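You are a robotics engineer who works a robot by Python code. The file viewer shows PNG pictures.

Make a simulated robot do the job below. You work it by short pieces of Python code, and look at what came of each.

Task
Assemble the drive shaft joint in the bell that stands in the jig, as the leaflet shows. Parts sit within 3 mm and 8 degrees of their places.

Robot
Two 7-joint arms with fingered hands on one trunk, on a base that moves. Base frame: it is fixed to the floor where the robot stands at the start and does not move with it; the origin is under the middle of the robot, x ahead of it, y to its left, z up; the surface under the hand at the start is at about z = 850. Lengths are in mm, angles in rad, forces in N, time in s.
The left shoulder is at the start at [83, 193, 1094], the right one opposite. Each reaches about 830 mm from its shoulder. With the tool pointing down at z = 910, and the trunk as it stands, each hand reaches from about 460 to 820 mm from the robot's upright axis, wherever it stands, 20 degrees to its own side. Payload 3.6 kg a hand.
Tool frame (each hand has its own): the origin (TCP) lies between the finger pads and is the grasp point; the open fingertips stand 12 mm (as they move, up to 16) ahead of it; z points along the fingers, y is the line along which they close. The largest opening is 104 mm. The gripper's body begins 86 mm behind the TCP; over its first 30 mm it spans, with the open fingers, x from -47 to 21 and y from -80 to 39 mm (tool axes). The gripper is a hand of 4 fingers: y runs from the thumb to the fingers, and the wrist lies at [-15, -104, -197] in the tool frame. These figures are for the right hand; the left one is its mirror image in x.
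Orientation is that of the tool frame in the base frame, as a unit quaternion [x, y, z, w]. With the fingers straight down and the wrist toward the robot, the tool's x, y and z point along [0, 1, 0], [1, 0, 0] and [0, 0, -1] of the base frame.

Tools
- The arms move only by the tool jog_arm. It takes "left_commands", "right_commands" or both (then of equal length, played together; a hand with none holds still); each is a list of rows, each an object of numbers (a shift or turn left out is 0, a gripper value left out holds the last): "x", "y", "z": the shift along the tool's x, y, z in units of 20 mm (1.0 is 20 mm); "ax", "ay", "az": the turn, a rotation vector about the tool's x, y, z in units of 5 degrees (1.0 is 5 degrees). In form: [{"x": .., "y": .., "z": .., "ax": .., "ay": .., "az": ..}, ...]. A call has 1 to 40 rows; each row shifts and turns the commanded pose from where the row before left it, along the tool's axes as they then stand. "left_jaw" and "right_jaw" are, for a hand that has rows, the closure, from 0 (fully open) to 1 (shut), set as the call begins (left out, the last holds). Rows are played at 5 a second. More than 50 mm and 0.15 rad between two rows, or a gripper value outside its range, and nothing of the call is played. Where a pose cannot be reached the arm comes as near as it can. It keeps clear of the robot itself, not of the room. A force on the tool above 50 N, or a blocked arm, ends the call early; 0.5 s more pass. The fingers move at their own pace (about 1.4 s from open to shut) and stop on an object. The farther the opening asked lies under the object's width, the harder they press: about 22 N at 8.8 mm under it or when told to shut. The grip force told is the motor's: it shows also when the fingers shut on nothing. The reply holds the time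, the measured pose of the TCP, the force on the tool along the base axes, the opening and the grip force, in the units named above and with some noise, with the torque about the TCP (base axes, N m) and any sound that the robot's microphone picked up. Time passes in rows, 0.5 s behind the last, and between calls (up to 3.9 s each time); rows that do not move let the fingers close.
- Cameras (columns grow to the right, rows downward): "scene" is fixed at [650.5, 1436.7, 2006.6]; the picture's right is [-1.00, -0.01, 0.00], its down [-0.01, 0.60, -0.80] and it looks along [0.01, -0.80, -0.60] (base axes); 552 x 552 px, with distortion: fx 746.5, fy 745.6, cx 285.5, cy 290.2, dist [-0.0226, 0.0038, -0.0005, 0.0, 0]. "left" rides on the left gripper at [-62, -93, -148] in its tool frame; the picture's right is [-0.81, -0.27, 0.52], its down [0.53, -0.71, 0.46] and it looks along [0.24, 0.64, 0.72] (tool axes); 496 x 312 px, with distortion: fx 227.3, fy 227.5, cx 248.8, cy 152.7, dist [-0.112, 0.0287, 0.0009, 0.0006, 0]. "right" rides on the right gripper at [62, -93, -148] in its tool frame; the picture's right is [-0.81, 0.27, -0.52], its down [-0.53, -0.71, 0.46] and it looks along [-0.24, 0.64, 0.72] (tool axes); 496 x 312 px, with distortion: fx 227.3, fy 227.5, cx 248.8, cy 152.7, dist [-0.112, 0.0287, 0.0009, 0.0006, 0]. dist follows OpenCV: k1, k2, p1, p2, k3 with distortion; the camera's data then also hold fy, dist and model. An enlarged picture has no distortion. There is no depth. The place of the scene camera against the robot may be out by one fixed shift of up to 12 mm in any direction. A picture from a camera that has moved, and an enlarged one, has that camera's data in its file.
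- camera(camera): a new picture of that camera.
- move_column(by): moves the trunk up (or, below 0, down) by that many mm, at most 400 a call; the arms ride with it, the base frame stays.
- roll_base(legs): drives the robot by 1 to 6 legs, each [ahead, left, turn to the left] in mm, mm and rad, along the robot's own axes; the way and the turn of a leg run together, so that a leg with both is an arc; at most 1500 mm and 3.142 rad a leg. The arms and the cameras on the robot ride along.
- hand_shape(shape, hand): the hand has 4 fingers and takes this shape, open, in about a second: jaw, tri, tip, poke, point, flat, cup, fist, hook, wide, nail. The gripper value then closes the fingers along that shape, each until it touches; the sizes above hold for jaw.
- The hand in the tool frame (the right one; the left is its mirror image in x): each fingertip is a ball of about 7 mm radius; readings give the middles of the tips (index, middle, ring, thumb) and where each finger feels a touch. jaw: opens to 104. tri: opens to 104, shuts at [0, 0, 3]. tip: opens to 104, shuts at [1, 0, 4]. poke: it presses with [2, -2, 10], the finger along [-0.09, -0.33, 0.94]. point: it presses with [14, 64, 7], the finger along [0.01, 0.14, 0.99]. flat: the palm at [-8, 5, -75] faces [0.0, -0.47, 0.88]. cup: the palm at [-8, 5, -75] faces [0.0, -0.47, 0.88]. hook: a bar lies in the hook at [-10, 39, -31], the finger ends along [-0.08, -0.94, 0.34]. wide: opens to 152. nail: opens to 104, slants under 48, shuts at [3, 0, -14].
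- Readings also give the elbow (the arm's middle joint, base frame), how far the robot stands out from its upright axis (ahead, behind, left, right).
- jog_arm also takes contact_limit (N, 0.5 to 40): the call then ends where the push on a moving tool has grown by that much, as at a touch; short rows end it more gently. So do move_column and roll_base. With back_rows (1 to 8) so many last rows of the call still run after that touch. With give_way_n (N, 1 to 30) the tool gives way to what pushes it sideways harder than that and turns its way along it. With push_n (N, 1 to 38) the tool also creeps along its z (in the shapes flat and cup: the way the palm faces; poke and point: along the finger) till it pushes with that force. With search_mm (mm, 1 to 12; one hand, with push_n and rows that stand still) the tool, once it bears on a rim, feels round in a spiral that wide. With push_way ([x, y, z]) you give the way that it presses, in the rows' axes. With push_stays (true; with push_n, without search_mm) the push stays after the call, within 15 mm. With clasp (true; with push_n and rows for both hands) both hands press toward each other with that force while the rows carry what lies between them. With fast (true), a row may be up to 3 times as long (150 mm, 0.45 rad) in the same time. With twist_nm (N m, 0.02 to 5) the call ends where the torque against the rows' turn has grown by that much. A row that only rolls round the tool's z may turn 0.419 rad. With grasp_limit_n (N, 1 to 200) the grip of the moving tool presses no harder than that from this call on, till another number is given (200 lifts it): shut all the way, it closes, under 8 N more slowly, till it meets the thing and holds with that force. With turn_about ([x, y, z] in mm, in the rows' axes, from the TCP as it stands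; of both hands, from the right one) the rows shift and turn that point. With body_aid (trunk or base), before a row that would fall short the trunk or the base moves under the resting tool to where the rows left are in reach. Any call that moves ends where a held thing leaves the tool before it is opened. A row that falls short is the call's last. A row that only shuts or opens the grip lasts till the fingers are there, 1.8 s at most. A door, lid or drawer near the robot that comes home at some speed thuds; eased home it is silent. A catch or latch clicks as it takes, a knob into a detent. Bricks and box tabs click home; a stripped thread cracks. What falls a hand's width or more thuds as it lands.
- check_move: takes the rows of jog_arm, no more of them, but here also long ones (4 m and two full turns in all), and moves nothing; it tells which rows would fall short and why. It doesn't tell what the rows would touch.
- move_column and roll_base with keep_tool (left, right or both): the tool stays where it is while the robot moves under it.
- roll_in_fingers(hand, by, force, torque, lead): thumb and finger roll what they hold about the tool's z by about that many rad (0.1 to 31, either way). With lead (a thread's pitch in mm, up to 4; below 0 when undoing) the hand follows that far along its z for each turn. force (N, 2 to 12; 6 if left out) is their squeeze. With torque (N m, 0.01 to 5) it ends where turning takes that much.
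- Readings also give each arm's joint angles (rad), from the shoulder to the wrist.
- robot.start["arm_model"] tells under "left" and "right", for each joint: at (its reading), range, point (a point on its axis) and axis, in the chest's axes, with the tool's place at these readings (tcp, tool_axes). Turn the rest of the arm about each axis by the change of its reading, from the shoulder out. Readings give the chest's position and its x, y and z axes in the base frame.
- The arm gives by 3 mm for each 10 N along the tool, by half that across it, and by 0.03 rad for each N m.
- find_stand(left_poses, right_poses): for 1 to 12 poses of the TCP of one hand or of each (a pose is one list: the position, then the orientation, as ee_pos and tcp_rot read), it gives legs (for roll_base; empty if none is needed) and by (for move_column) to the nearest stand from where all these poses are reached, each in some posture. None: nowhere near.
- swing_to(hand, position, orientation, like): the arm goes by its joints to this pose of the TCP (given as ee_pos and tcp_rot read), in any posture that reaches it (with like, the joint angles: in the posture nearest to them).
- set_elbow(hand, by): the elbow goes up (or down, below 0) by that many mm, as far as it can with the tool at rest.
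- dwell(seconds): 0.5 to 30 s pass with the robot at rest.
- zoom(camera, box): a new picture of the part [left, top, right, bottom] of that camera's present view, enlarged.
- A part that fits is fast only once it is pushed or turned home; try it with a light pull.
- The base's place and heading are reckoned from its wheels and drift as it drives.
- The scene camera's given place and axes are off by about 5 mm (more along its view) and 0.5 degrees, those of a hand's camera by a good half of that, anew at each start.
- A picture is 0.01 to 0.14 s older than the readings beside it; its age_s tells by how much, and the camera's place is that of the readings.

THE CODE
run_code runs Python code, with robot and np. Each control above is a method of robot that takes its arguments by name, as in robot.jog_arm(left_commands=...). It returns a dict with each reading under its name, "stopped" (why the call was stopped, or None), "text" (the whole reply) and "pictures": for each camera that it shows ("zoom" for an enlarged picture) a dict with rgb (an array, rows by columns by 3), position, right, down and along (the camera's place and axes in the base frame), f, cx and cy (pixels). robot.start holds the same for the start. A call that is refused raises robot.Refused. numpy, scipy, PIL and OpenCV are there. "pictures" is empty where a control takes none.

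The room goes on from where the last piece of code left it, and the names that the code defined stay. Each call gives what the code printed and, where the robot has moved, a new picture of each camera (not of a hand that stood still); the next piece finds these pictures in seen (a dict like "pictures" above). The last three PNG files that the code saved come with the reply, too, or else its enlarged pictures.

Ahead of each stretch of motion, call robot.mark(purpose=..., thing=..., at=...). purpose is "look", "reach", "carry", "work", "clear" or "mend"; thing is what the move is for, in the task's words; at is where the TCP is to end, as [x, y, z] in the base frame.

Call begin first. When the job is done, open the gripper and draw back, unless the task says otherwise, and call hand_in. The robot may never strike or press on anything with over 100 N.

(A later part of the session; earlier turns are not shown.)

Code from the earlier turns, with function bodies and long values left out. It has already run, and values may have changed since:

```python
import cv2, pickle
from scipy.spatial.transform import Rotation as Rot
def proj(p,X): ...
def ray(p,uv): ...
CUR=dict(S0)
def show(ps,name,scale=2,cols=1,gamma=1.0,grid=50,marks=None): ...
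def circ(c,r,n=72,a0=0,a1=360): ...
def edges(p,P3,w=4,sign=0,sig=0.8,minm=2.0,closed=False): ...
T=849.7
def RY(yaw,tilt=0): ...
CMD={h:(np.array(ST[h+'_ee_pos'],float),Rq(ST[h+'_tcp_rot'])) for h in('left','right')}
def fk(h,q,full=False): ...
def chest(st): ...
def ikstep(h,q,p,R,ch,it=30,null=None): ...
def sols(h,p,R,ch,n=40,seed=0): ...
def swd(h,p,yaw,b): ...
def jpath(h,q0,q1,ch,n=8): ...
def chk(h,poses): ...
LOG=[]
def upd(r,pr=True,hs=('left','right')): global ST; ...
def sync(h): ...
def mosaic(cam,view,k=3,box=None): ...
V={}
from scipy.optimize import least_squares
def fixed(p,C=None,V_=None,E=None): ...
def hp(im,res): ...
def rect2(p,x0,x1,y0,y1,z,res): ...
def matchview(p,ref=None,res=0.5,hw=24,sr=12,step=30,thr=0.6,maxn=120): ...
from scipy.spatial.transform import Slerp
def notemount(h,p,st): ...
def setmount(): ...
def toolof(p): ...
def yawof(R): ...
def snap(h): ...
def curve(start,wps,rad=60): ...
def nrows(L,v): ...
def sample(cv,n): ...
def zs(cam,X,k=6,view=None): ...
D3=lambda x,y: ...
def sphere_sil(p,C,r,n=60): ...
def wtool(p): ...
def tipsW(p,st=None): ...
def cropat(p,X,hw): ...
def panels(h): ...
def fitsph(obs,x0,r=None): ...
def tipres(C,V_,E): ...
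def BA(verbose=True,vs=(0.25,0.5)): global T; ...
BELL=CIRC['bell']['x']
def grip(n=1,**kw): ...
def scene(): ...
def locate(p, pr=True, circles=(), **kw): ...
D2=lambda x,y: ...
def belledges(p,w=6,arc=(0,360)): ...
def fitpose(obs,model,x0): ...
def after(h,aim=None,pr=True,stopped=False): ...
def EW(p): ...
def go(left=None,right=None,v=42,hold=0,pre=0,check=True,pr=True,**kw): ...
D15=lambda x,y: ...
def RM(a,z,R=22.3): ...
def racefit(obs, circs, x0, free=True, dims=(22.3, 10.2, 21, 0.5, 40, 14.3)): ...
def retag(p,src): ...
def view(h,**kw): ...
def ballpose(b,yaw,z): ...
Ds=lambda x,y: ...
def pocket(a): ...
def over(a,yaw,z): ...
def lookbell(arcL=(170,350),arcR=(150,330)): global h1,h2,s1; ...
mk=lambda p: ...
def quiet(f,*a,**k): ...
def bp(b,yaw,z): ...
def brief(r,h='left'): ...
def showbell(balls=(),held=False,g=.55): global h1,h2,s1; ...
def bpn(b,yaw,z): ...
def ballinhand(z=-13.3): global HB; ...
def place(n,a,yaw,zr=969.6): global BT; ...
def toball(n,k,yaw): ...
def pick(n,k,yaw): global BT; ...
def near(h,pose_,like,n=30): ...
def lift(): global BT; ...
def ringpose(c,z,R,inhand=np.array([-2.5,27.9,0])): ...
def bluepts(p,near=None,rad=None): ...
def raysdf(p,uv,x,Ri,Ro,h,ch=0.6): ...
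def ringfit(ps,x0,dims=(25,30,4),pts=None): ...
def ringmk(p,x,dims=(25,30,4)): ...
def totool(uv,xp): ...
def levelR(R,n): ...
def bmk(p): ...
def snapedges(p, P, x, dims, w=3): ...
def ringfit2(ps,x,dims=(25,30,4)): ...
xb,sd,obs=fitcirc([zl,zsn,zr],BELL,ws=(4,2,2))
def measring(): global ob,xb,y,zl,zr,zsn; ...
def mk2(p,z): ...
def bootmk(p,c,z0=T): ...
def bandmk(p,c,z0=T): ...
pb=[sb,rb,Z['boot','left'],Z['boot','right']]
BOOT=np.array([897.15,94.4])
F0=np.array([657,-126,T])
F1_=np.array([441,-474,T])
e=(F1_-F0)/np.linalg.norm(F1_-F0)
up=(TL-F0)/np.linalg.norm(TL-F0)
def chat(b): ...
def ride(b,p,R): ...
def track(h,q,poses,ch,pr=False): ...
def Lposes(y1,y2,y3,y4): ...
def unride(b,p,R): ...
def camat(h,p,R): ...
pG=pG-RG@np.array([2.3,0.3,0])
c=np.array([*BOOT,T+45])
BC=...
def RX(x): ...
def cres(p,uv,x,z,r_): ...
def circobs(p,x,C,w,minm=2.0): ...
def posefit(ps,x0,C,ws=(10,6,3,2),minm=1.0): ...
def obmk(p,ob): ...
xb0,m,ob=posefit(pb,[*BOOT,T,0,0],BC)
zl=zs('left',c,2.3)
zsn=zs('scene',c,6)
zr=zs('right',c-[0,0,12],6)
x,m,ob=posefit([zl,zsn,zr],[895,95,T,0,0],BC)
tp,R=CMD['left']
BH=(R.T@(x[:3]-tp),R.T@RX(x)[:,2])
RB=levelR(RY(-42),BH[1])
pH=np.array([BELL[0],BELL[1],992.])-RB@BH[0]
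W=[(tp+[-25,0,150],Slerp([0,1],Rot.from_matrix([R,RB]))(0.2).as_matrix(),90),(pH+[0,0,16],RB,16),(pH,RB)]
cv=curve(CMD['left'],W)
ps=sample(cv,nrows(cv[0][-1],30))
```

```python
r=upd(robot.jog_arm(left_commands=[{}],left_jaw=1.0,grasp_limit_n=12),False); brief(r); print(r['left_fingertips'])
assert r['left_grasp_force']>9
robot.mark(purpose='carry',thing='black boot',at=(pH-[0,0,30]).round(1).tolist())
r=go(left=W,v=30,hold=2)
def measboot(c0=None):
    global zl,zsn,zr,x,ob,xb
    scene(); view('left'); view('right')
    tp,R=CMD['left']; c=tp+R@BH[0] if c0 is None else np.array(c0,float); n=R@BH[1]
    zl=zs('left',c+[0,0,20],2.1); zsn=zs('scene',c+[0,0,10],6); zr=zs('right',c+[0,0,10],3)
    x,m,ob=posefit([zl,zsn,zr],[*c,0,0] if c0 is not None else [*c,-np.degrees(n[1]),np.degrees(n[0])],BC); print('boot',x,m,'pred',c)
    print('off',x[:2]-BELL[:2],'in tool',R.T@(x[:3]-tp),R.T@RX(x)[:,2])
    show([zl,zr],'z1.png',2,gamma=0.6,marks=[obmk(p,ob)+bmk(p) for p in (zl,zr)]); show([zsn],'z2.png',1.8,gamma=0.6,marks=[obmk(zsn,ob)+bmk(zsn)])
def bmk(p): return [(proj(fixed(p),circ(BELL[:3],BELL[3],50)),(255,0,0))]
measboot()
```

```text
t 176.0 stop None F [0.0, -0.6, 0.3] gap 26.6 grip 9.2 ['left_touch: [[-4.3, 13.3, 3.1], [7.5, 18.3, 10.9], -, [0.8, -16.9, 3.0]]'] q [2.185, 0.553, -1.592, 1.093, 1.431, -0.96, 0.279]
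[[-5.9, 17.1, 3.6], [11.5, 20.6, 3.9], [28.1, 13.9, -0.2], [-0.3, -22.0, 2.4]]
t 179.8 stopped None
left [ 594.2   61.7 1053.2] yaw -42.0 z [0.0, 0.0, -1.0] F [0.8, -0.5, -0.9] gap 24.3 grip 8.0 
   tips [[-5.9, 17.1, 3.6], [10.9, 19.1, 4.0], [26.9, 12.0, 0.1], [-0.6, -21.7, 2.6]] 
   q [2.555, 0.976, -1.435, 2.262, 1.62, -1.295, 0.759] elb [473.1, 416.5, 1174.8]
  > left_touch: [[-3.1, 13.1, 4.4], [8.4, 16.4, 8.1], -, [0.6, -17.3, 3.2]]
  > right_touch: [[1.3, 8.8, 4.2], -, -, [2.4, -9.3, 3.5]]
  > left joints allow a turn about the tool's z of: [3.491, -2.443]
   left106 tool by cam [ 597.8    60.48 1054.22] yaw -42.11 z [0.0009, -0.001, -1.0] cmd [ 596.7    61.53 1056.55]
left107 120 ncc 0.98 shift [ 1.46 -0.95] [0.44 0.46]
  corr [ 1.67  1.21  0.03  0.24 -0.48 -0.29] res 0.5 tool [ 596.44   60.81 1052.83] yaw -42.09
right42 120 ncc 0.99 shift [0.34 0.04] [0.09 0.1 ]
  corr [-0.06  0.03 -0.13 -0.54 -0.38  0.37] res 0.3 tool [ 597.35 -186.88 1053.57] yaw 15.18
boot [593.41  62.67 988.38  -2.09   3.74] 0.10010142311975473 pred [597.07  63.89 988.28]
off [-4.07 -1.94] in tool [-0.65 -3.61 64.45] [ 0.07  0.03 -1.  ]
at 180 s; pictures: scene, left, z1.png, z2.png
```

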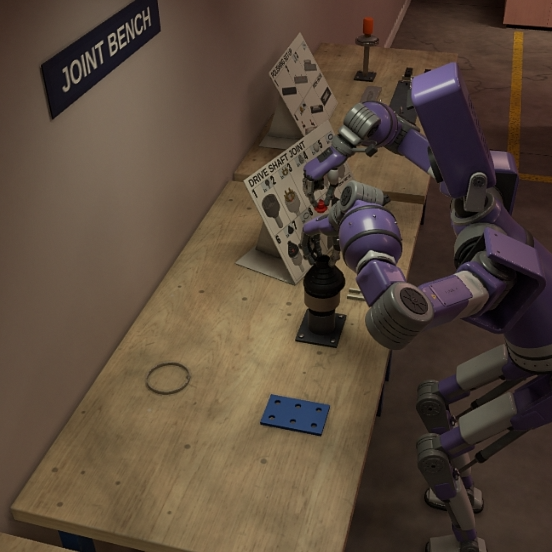

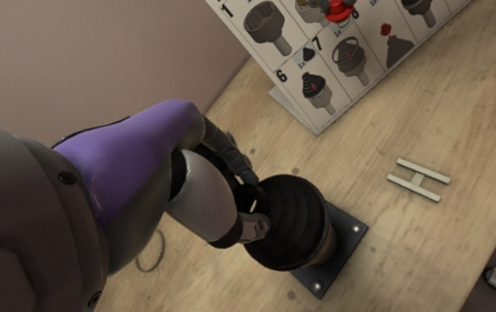

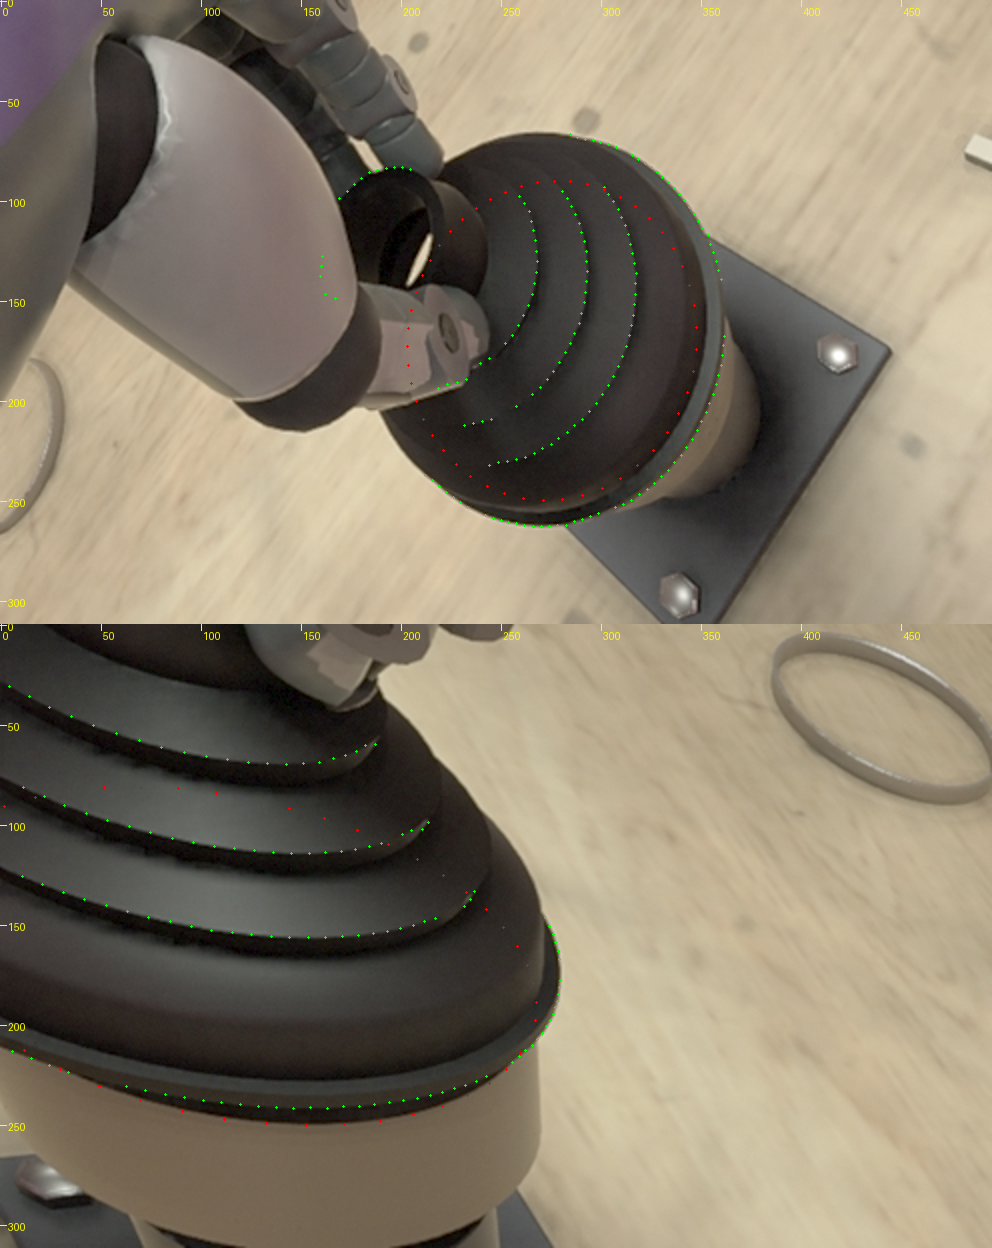

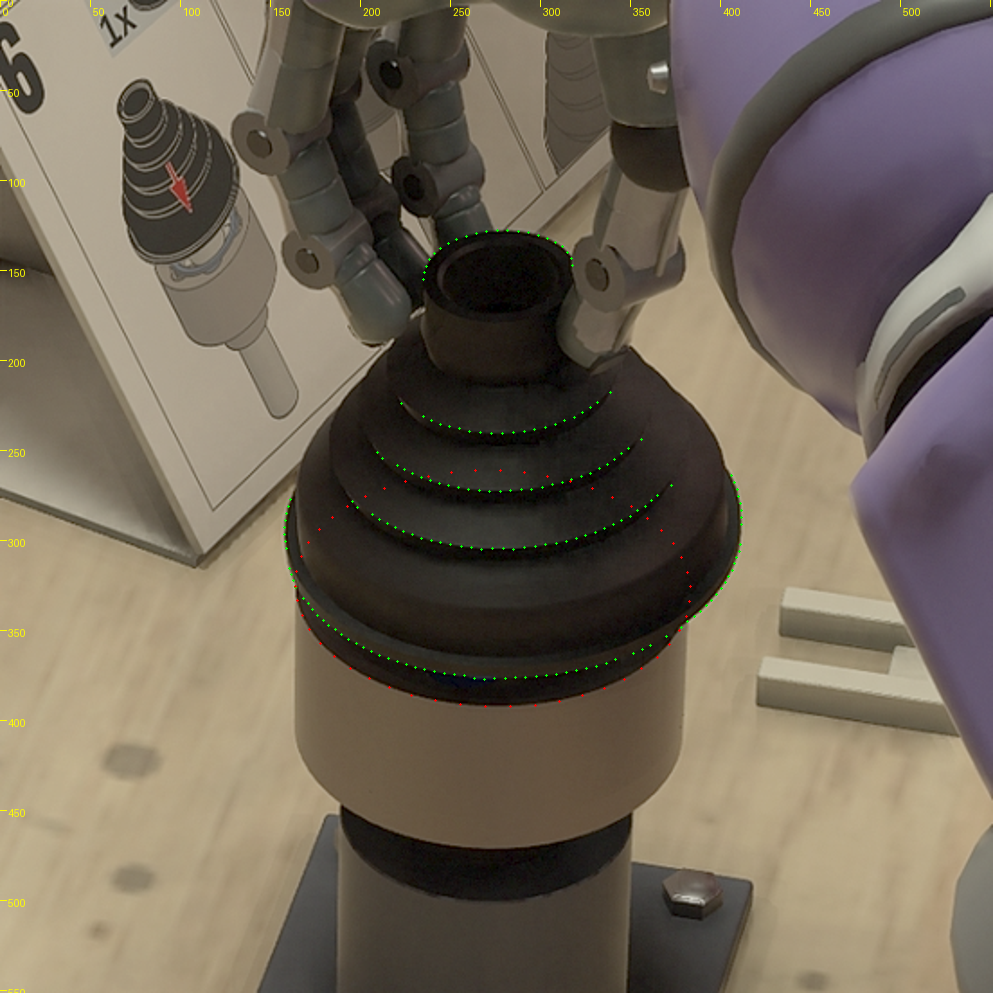

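```python
tp,R=CMD['left']; BH=(R.T@(x[:3]-tp),R.T@RX(x)[:,2])
RB=levelR(R,BH[1]); pF=np.array([597.55,64.6,978.5])-RB@BH[0]
r=go(left=[(pF,RB)],v=7,hold=2)
measboot()
```

```text
t 181.5 stopped None
left [ 594.4   61.6 1044.6] yaw -42.0 z [0.064, 0.028, -0.998] F [0.0, 1.1, -0.5] gap 22.9 grip 8.7 
   tips [[-5.9, 17.1, 3.6], [10.9, 19.1, 4.0], [26.9, 12.0, 0.1], [0.4, -22.2, 3.0]] 
   q [2.552, 0.972, -1.449, 2.318, 1.534, -1.3, 0.796] elb [478.0, 418.4, 1176.3]
  > left_touch: [[-3.1, 12.8, 3.7], [8.2, 16.0, 8.2], -, [1.3, -17.4, 4.6]]
  > right_touch: [[-0.1, 8.9, 3.4], -, -, [0.4, -8.7, 2.5]]
  > left joints allow a turn about the tool's z of: [3.665, -2.269]
   left108 tool by cam [ 596.55   60.71 1045.1 ] yaw -42.15 z [0.0643, 0.0287, -0.9975] cmd [ 596.38   60.39 1042.91]
left109 120 ncc 0.98 shift [ 0.46 -0.52] [0.27 0.27]
  corr [0.12 0.71 0.36 0.74 0.74 0.76] res 0.44 tool [ 596.57   61.03 1044.46] yaw -42.22
right43 120 ncc 0.99 shift [0.29 0.02] [0.1  0.12]
  corr [-0.03 -0.01 -0.07 -0.57 -0.44  0.38] res 0.3 tool [ 597.32 -186.85 1053.55] yaw 15.19
boot [597.91  63.97 979.58  -1.42  -0.03] 0.09688869832377996 pred [597.59  64.81 980.02]
off [ 0.43 -0.64] in tool [-1.08 -2.82 64.89] [ 0.08  0.01 -1.  ]
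at 182 s; pictures: scene, left, z1.png, z2.png
```

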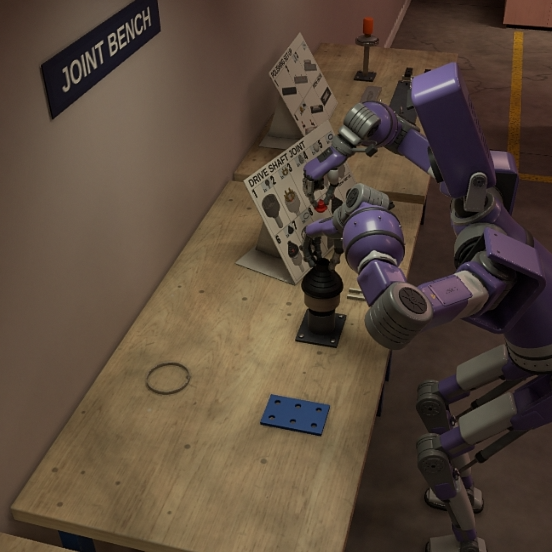

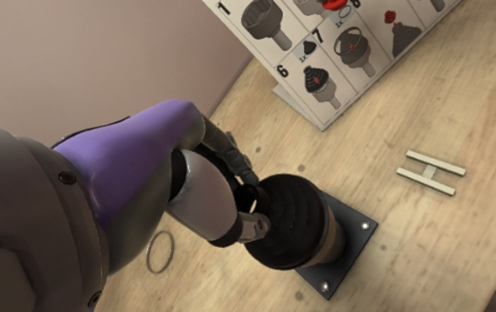

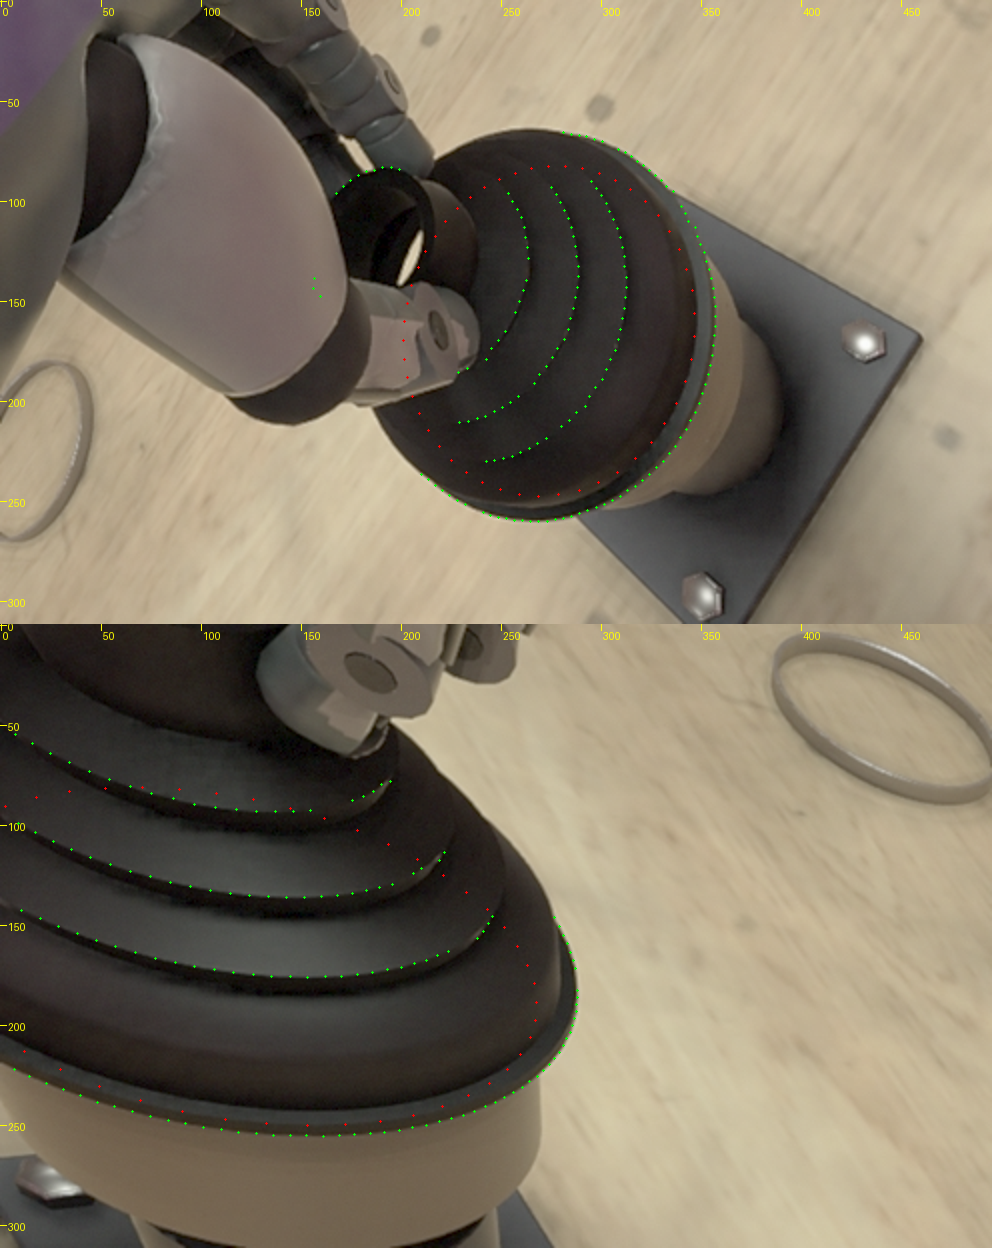

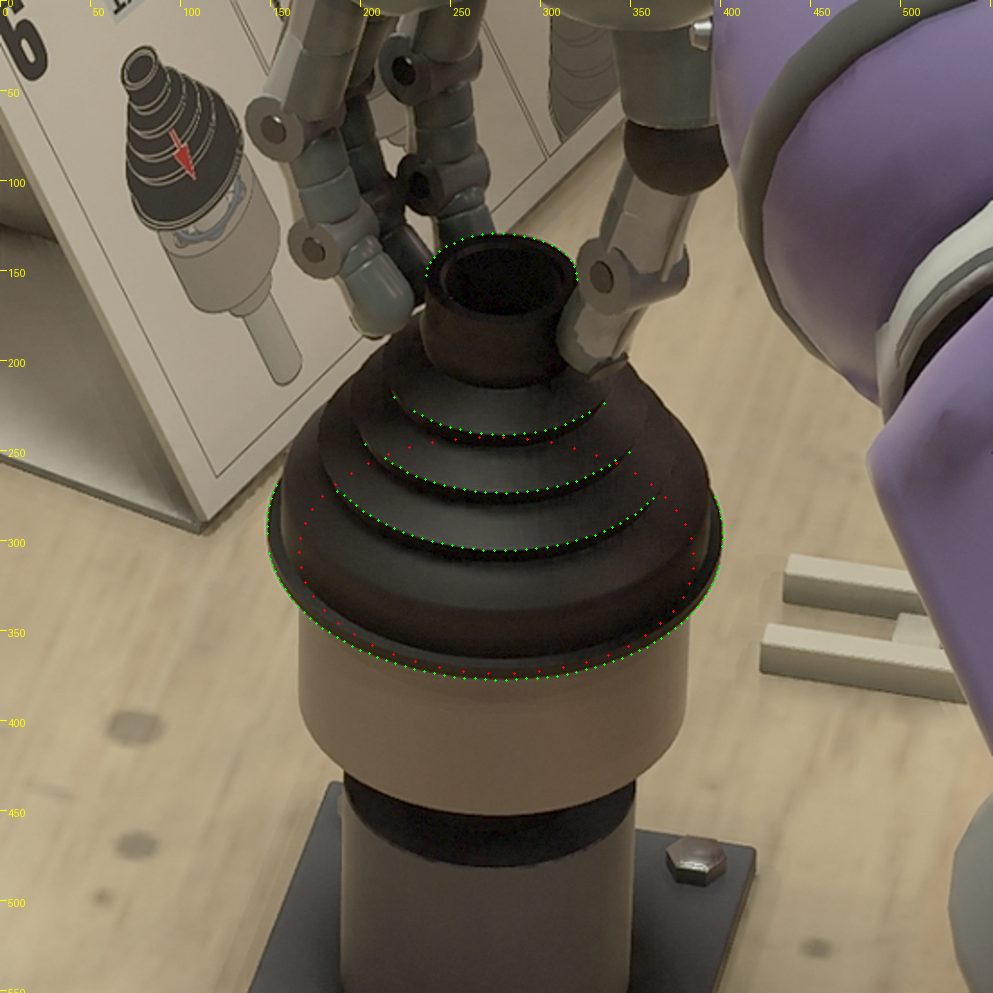

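```python
tp,R=CMD['left']; BH=(R.T@(x[:3]-tp),R.T@RX(x)[:,2])
RB=levelR(R,BH[1]); pF=np.array([597.55,64.6,976.5])-RB@BH[0]
r=go(left=[(pF,RB,1),(pF-[0,0,17.5],RB)],v=3,contact_limit=3.5)
measboot()
```

```text
t 184.4 stopped stopped in row 11 (left hand): the force on the tool changed by as much as was asked; the commanded pose now lies on the row's line, as far along as the tool got
left [ 593.    60.5 1027.5] yaw -42.2 z [0.077, 0.054, -0.996] F [1.4, 1.6, 4.5] gap 23.2 grip 11.8 
   tips [[-6.0, 15.9, 4.8], [10.9, 19.1, 4.0], [26.9, 12.0, 0.1], [-0.8, -22.2, 2.6]] 
   q [2.524, 0.962, -1.47, 2.349, 1.475, -1.306, 0.824] elb [482.5, 412.5, 1171.3]
  > left_touch: [[-3.5, 12.5, 3.6], [6.4, 16.1, 9.4], -, [1.3, -17.1, 3.3]]
  > right_touch: [[-0.1, 9.3, 4.0], -, -, [0.1, -8.7, 3.4]]
  > left joints allow a turn about the tool's z of: [3.665, -2.269]
  > heard: snap
  > stopped in row 11 (left hand): the force on the tool changed by as much as was asked; the commanded pose now lies on the row's line, as far along as the tool got
   left110 tool by cam [ 596.14   60.7  1028.26] yaw -42.26 z [0.0743, 0.0525, -0.9959] cmd [ 595.42   60.1  1027.88]
left111 120 ncc 0.98 shift [-0.08  0.21] [0.06 0.14]
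  corr [ 0.39 -0.47  0.08 -0.61 -0.88  0.21] res 0.44 tool [ 596.07   60.29 1028.23] yaw -42.23
right44 120 ncc 0.99 shift [ 0.29 -0.03] [0.1  0.11]
  corr [-0.06 -0.07 -0.13 -0.67 -0.42  0.45] res 0.32 tool [ 597.1  -186.8  1053.61] yaw 15.18
boot [597.54  64.68 963.7   -0.01   0.09] 0.09654026421714862 pred [598.12  64.84 963.47]
off [0.06 0.07] in tool [-1.56 -3.13 64.6 ] [ 0.09  0.02 -1.  ]
at 184 s; pictures: scene, left, z1.png, z2.png
```

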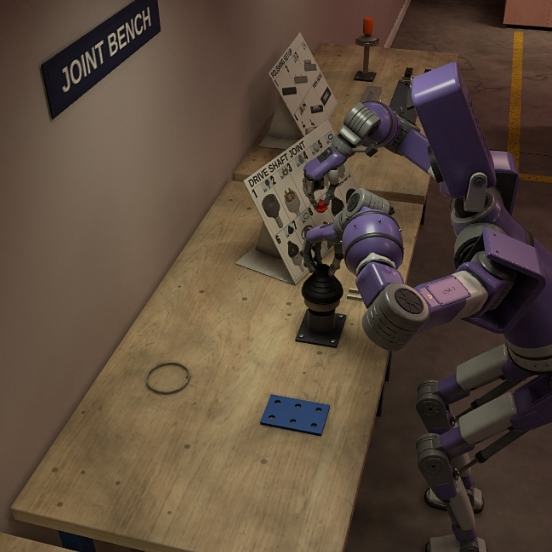

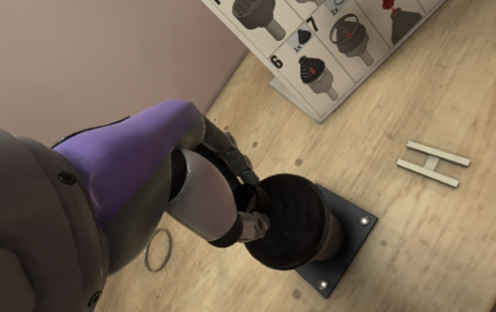

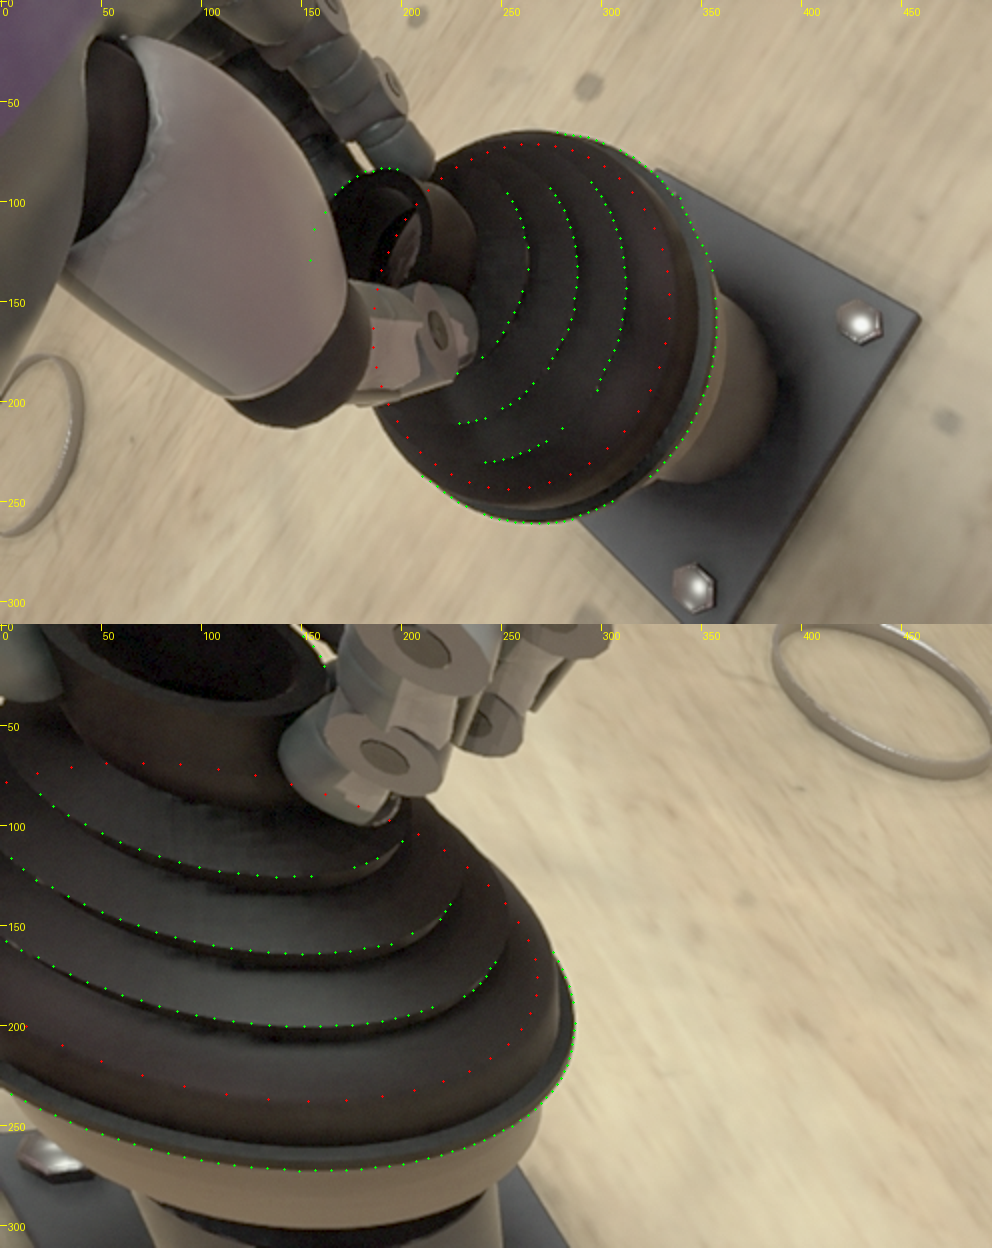

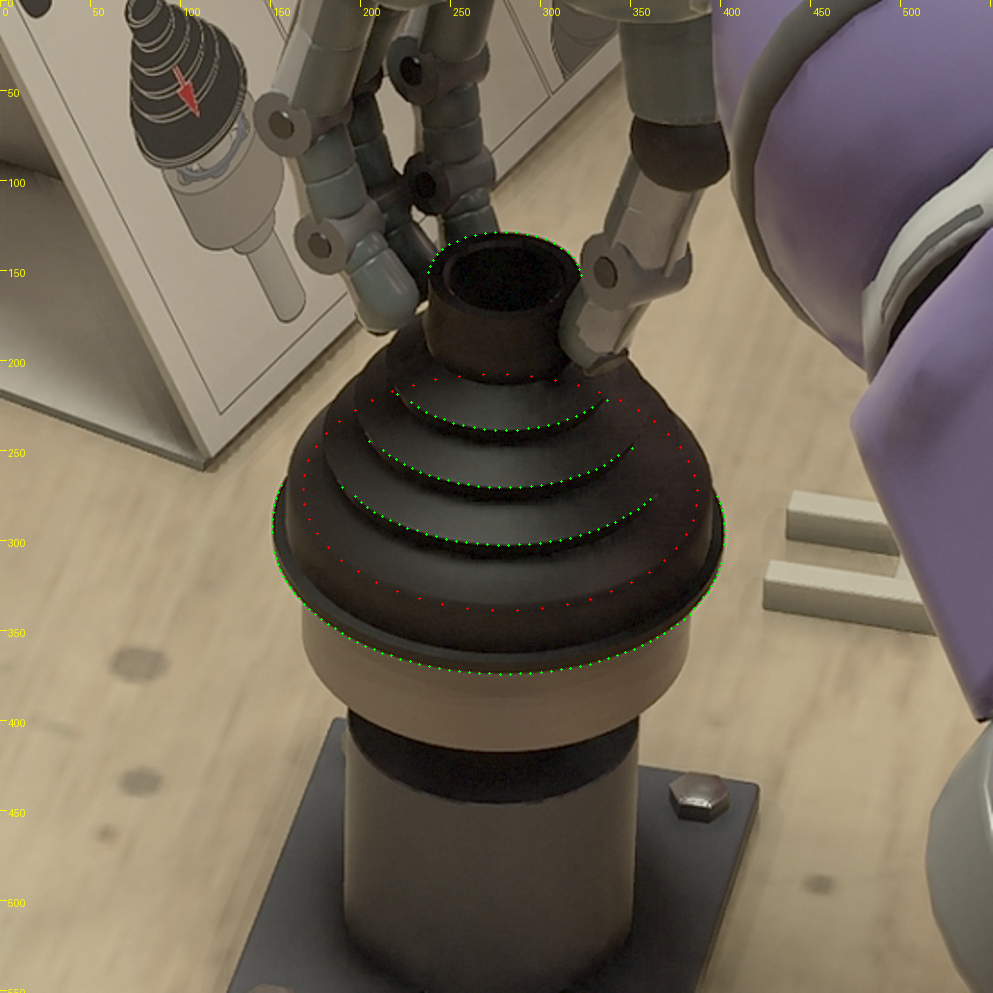

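```python
for i,l in enumerate(LOG):
    t=l.get('text','')
    h=[s for s in t.split('\n') if 'heard' in s or 'stopped in' in s]
    if h: print(i,l.get('time_s'),l.get('left_ee_pos'),l.get('right_ee_pos'),[s[:90] for s in h])
print(len(LOG))
for i,l in enumerate(LOG):
    print(i,l.get('time_s'),l.get('left_ee_pos'),l.get('left_ft_force'),l.get('left_finger_gap'),'|',l.get('right_ee_pos'),l.get('right_ft_force'),l.get('right_finger_gap'))
```

```text
d by as much as was asked; the c']
58 134.8 [547.2, 219.6, 843.7] [502.4, -175.5, 1053.8] ['stopped in row 5 (left hand): the force on the tool changed by as much as was asked; the c']
75 184.4 [593.0, 60.5, 1027.5] [597.8, -185.8, 1053.9] ['heard: snap', 'stopped in row 11 (left hand): the force on the tool changed by as much as was asked; the ']
76
0 1.4 [463.5, 240.0, 1199.2] [-0.3, -0.4, -0.7] 104.0 | [478.9, -58.0, 1201.4] [0.2, -0.5, 0.4] 103.5
1 2.3 [462.6, 242.6, 1198.1] [0.6, 0.8, -0.2] 101.5 | [478.9, -57.9, 1201.6] [-0.6, 0.5, -1.4] 103.5
2 3.2 [462.6, 242.6, 1198.1] [0.0, 0.1, 0.2] 101.5 | [478.8, -58.0, 1201.7] [0.5, 0.3, -1.4] 97.9
3 18.5 [817.6, 292.9, 919.7] [0.6, -0.2, 0.0] 79.3 | [380.3, -386.6, 934.7] [-0.7, -0.6, 0.4] 50.8
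4 20.0 [821.5, 289.2, 872.9] [1.0, 0.4, 0.1] 79.6 | [383.5, -388.8, 890.1] [-0.5, 0.1, 0.7] 50.8
5 22.5 [821.6, 289.2, 872.7] [0.4, 1.1, -0.2] 52.0 | [383.8, -391.3, 888.8] [0.4, 0.5, 0.2] 25.9
6 25.7 [595.9, 63.7, 1006.9] [0.5, 0.7, -0.8] 51.6 | [536.4, -127.2, 1034.8] [-0.8, 0.3, -2.8] 25.9
7 27.5 [596.5, 62.7, 985.9] [-0.1, 0.3, -1.0] 51.6 | [534.8, -126.0, 1033.7] [-0.4, 0.3, -1.6] 25.9
8 30.1 [598.4, 65.3, 1030.9] [-0.1, -0.2, 0.2] 70.6 | [534.7, -126.0, 1033.7] [0.9, 0.2, -1.7] 25.9
9 33.0 [619.2, 381.1, 894.5] [0.5, 0.0, 0.4] 29.5 | [599.2, 65.3, 1022.5] [-0.2, -0.2, -2.3] 25.9
10 34.6 [619.2, 380.9, 895.0] [0.0, -1.0, 0.9] 29.5 | [598.2, 63.1, 1009.4] [-0.2, 0.1, -2.0] 25.9
11 36.6 [619.2, 380.9, 895.0] [0.6, -0.5, -0.3] 29.5 | [597.6, 64.1, 988.0] [0.4, -0.6, -1.6] 25.9
12 37.8 [619.2, 380.9, 895.0] [-0.1, 0.5, -0.1] 29.5 | [598.0, 61.9, 984.4] [-0.3, -0.1, -2.2] 25.9
13 40.4 [619.1, 380.8, 895.0] [0.5, -0.3, -0.2] 29.5 | [598.5, 60.4, 1032.0] [0.6, -0.6, -0.5] 34.4
14 43.3 [620.6, 381.6, 870.5] [0.8, 0.0, 2.6] 30.3 | [434.0, -168.3, 905.8] [-0.2, 0.2, 0.1] 34.4
15 44.7 [619.3, 380.3, 869.9] [0.2, 1.1, 0.6] 31.8 | [437.1, -170.8, 876.7] [0.6, 0.3, -0.5] 34.4
16 46.0 [619.8, 380.0, 870.2] [0.9, -0.7, 0.2] 12.4 | [434.0, -167.6, 874.5] [0.0, -0.2, 0.7] 34.4
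17 47.3 [618.5, 380.3, 886.2] [0.3, 0.7, -0.1] 11.8 | [433.9, -167.5, 874.6] [0.2, -0.1, 0.2] 14.4
18 50.2 [603.3, 89.9, 997.7] [0.2, -0.2, -0.4] 11.7 | [504.2, -175.3, 1054.0] [0.0, -0.4, -0.3] 14.5
19 51.4 [601.6, 91.0, 990.1] [0.4, 0.3, 0.5] 11.7 | [504.2, -175.5, 1053.8] [0.5, 0.0, 0.1] 14.5
20 53.9 [601.1, 93.0, 1015.7] [0.2, 0.8, 1.1] 30.4 | [504.2, -175.4, 1053.8] [0.1, 0.6, 0.3] 14.5
21 56.3 [611.6, 335.9, 883.6] [0.6, 0.3, -0.1] 30.4 | [504.1, -175.4, 1053.8] [-0.5, -0.3, -0.4] 14.5
22 57.5 [606.9, 337.0, 871.9] [-0.5, -0.1, -0.5] 30.4 | [504.1, -175.4, 1053.8] [-0.2, 0.0, -0.6] 14.5
23 57.9 [608.2, 337.4, 869.7] [-0.4, 0.6, -0.8] 30.4 | [504.3, -175.5, 1053.7] [-0.3, 0.0, 0.1] 14.5
24 59.8 [608.4, 337.4, 870.2] [1.1, 0.1, 0.9] 11.7 | [504.2, -175.5, 1053.7] [0.1, -0.4, -0.2] 14.5
25 63.9 [588.3, 38.7, 999.9] [-0.6, -0.2, 0.4] 0.3 | [504.2, -175.4, 1053.8] [0.2, 0.6, 0.0] 15.1
26 64.8 [588.3, 38.7, 999.9] [-0.2, 0.1, 0.0] 100.2 | [504.2, -175.4, 1053.8] [-0.6, 0.4, 0.0] 15.1
27 68.1 [661.5, 368.1, 890.8] [-0.1, 0.4, 0.1] 29.1 | [504.1, -175.5, 1053.7] [-0.8, -0.1, -0.6] 15.1
28 70.4 [662.2, 372.4, 853.4] [-0.7, 1.2, 0.6] 29.1 | [504.2, -175.4, 1053.8] [0.7, -0.4, -0.1] 15.1
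29 71.7 [662.0, 371.8, 850.8] [0.1, -0.6, 1.2] 29.1 | [503.9, -175.5, 1053.8] [0.6, 0.6, -0.1] 15.1
30 73.5 [662.1, 371.7, 850.4] [-1.1, -0.9, 1.2] 17.4 | [504.1, -175.5, 1053.8] [0.1, -0.4, -0.1] 15.1
31 74.7 [662.2, 371.4, 866.8] [0.2, 0.3, -0.4] 15.7 | [504.2, -175.4, 1053.8] [-0.7, 0.0, -0.4] 15.1
32 77.9 [577.5, 83.3, 979.7] [0.0, -0.4, -0.5] 15.8 | [504.2, -175.4, 1053.8] [-0.6, -0.7, -0.1] 15.1
33 79.2 [577.2, 84.2, 969.2] [0.6, -0.4, -0.7] 15.8 | [504.0, -175.5, 1054.5] [0.2, -0.1, -0.1] 15.1
34 83.2 [653.2, 326.3, 869.2] [-1.1, -1.0, -0.1] 28.6 | [504.0, -175.6, 1054.9] [0.5, 0.5, -0.3] 14.4
35 84.9 [650.7, 327.1, 851.3] [1.5, 0.6, 1.2] 28.6 | [503.9, -175.6, 1054.9] [-0.1, 0.6, 0.6] 14.4
36 86.6 [650.7, 327.1, 851.4] [0.4, 0.6, 1.2] 12.6 | [503.9, -175.5, 1054.9] [0.3, -0.1, -0.6] 14.4
37 87.4 [652.9, 328.0, 865.0] [-1.0, -1.2, -1.0] 12.6 | [503.9, -175.6, 1054.9] [-0.2, 0.2, -0.1] 14.4
38 91.7 [573.9, 55.8, 979.9] [0.3, 0.2, -0.7] 12.9 | [504.0, -175.5, 1054.9] [-0.2, -0.4, 0.4] 14.5
39 93.4 [573.8, 57.6, 968.9] [-0.8, -0.4, 1.2] 11.9 | [502.5, -175.4, 1053.6] [-0.8, -0.3, 0.0] 14.5
40 96.1 [583.7, 97.4, 1028.1] [0.0, 1.1, -0.7] 30.2 | [502.5, -175.5, 1053.5] [0.4, 0.7, -0.2] 14.5
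41 101.4 [709.0, 361.0, 930.5] [0.2, 0.7, 0.6] 30.2 | [502.6, -175.3, 1053.5] [0.5, -0.4, -0.4] 14.5
42 103.0 [709.2, 359.7, 869.4] [-0.8, -0.8, 0.1] 30.2 | [502.7, -175.5, 1053.2] [-0.6, -0.1, 0.3] 14.5
43 104.8 [707.5, 361.6, 852.1] [1.2, -0.6, 0.7] 30.1 | [502.5, -175.5, 1053.2] [-0.4, 0.0, -0.8] 14.5
44 106.0 [707.4, 361.8, 852.2] [-0.2, 0.8, 0.8] 17.5 | [502.5, -175.4, 1053.2] [0.0, -0.7, -0.1] 14.5
45 107.0 [706.3, 361.3, 866.4] [0.4, 0.4, 0.4] 15.8 | [502.6, -175.4, 1053.2] [0.7, -0.9, -1.0] 14.5
46 110.2 [623.8, 71.2, 982.0] [0.2, 0.2, -0.1] 14.2 | [502.6, -175.4, 1053.2] [-0.7, -0.9, -0.1] 14.5
47 111.3 [624.3, 71.7, 969.4] [0.5, -0.4, -0.3] 14.6 | [502.7, -175.5, 1053.2] [-0.2, 0.7, -0.4] 14.5
48 116.2 [695.1, 318.1, 869.4] [1.1, 0.0, -0.5] 28.8 | [502.6, -175.5, 1053.2] [0.9, -0.5, 0.0] 14.5
49 118.0 [697.0, 317.9, 852.0] [-0.9, 0.4, 1.2] 29.1 | [502.5, -175.6, 1053.8] [-0.3, 0.1, -0.3] 14.5
50 119.5 [697.4, 317.9, 852.1] [0.6, 0.1, 1.7] 12.3 | [502.6, -175.6, 1053.8] [-0.2, 0.0, 0.3] 14.5
51 120.4 [696.5, 315.5, 867.2] [0.2, -0.1, -0.3] 12.1 | [502.6, -175.4, 1053.7] [0.1, -0.1, -0.1] 14.5
52 123.5 [612.9, 48.9, 978.8] [-0.7, -0.4, 0.1] 12.0 | [502.5, -175.5, 1053.8] [-0.6, 0.9, -0.5] 14.5
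53 124.9 [617.3, 49.7, 971.4] [-0.6, -0.5, 0.3] 11.6 | [502.5, -175.6, 1053.8] [0.2, -0.1, -0.1] 14.5
54 125.4 [616.2, 49.4, 969.6] [-0.6, 0.0, -0.2] 11.2 | [502.6, -175.6, 1053.7] [-0.1, 0.5, -0.3] 14.5
55 128.3 [599.3, 84.0, 1020.0] [1.0, 0.2, -0.1] 29.6 | [502.5, -175.5, 1053.8] [-0.1, -0.5, -1.1] 14.5
56 131.5 [565.2, 199.5, 880.5] [0.6, 0.0, 0.4] 65.5 | [502.6, -175.6, 1053.7] [0.0, -0.4, 0.4] 14.5
57 133.4 [548.4, 221.0, 850.3] [0.2, 0.1, -0.9] 17.0 | [502.5, -175.5, 1053.8] [-0.4, 1.3, -0.3] 14.5
58 134.8 [547.2, 219.6, 843.7] [0.1, -0.9, 1.6] 16.0 | [502.4, -175.5, 1053.8] [-0.2, -0.6, -0.3] 14.5
59 135.7 [547.0, 219.4, 843.7] [-0.1, -0.5, 1.9] 15.6 | [502.4, -175.6, 1053.8] [-0.7, -0.7, -0.1] 14.5
60 137.7 [546.9, 219.9, 843.2] [0.2, -1.1, 2.6] 2.3 | [502.4, -175.6, 1053.8] [0.0, 0.4, -0.2] 14.5
61 138.7 [546.8, 219.6, 860.5] [0.4, 0.4, -0.7] 1.5 | [502.6, -175.5, 1053.8] [0.1, -1.7, -0.9] 14.5
62 141.8 [581.5, 82.6, 985.7] [-0.7, 0.2, 0.0] 0.7 | [502.5, -175.6, 1053.7] [-0.3, -0.3, 0.3] 14.5
63 143.8 [582.7, 84.2, 977.1] [0.5, 0.7, -0.5] 0.7 | [502.6, -175.5, 1053.8] [-0.3, 0.7, 0.3] 14.5
64 144.7 [580.4, 82.8, 976.4] [0.7, -0.1, 0.0] 0.7 | [502.6, -175.5, 1053.7] [-1.1, 0.1, 1.1] 14.5
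65 145.2 [580.5, 82.8, 976.4] [-0.1, 0.7, 0.3] 0.7 | [502.6, -175.5, 1053.7] [0.1, 0.7, -0.4] 14.5
66 146.6 [580.5, 82.8, 976.5] [0.7, -0.5, 0.3] 14.6 | [502.5, -175.5, 1053.7] [0.4, 0.3, -0.1] 14.5
67 148.4 [600.1, 84.7, 1030.0] [0.2, -0.6, -0.7] 14.5 | [502.6, -175.4, 1053.8] [-0.8, 0.3, -0.1] 14.5
68 149.3 [600.1, 84.5, 1030.0] [0.4, 0.3, 0.6] 94.0 | [502.5, -175.6, 1053.7] [0.0, -0.7, 0.1] 14.5
69 159.2 [692.1, 75.2, 1030.7] [-0.4, 0.5, -0.1] 97.8 | [595.8, -184.5, 1052.4] [0.3, -0.7, 0.5] 14.4
70 174.0 [895.1, 95.0, 916.2] [-0.6, 0.6, 0.2] 54.1 | [598.0, -185.9, 1053.9] [-0.5, 0.8, -0.3] 13.6
71 175.3 [895.4, 92.3, 913.8] [-0.1, -0.3, 0.6] 26.6 | [597.9, -186.0, 1053.9] [-0.4, -0.3, -0.4] 13.6
72 176.0 [895.0, 92.4, 913.9] [0.0, -0.6, 0.3] 26.6 | [597.8, -185.9, 1053.9] [-0.3, -0.1, -0.1] 13.6
73 179.8 [594.2, 61.7, 1053.2] [0.8, -0.5, -0.9] 24.3 | [598.0, -185.9, 1053.9] [0.6, -0.7, 0.3] 12.8
74 181.5 [594.4, 61.6, 1044.6] [0.0, 1.1, -0.5] 22.9 | [598.0, -185.9, 1053.9] [0.4, 0.1, -0.3] 14.3
75 184.4 [593.0, 60.5, 1027.5] [1.4, 1.6, 4.5] 23.2 | [597.8, -185.8, 1053.9] [0.4, -0.5, 0.0] 14.3
at 184 s; pictures: none, as the robot has not moved
```

```python
def rectleaf(p,res=0.4,L=420,H=300):
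    F=np.array([661,-125.5,T]); us=np.arange(-10,L,res); vs=np.arange(H,-5,-res)
    X=F+us[None,:,None]*e+vs[:,None,None]*up
    q=fixed(p); uv=proj(q,X.reshape(-1,3)).reshape(len(vs),len(us),2).astype(np.float32)
    return cv2.remap(p['rgb'],uv[...,0],uv[...,1],cv2.INTER_CUBIC)
e=(F1_-F0)/np.linalg.norm(F1_-F0)
for k in ('right0','right1','right2','left0','left1','left2'):
    if k in V: print(k,V[k]['rgb'].shape,V[k]['position'])
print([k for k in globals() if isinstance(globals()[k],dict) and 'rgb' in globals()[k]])
ml=mosaic('left',CUR['left']['view'],4,(190,0,496,140)); mr=mosaic('right',CUR['right']['view'],3,(150,60,496,312))
show([rectleaf(V['right1'])],'z1.png',1.4,grid=0); show([rectleaf(ml)],'z2.png',1.4,grid=0); show([rectleaf(mr)],'z3.png',1.4,grid=0)
```

```text
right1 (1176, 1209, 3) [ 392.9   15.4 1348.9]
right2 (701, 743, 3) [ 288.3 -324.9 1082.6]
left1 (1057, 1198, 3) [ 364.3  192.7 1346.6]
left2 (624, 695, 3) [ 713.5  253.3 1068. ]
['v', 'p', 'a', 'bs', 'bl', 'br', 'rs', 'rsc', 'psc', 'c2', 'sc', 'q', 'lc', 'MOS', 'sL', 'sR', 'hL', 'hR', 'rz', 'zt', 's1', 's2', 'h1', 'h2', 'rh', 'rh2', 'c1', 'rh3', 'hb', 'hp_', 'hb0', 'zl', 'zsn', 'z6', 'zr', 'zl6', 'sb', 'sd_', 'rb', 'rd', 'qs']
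at 184 s; pictures: z1.png, z2.png, z3.png
```

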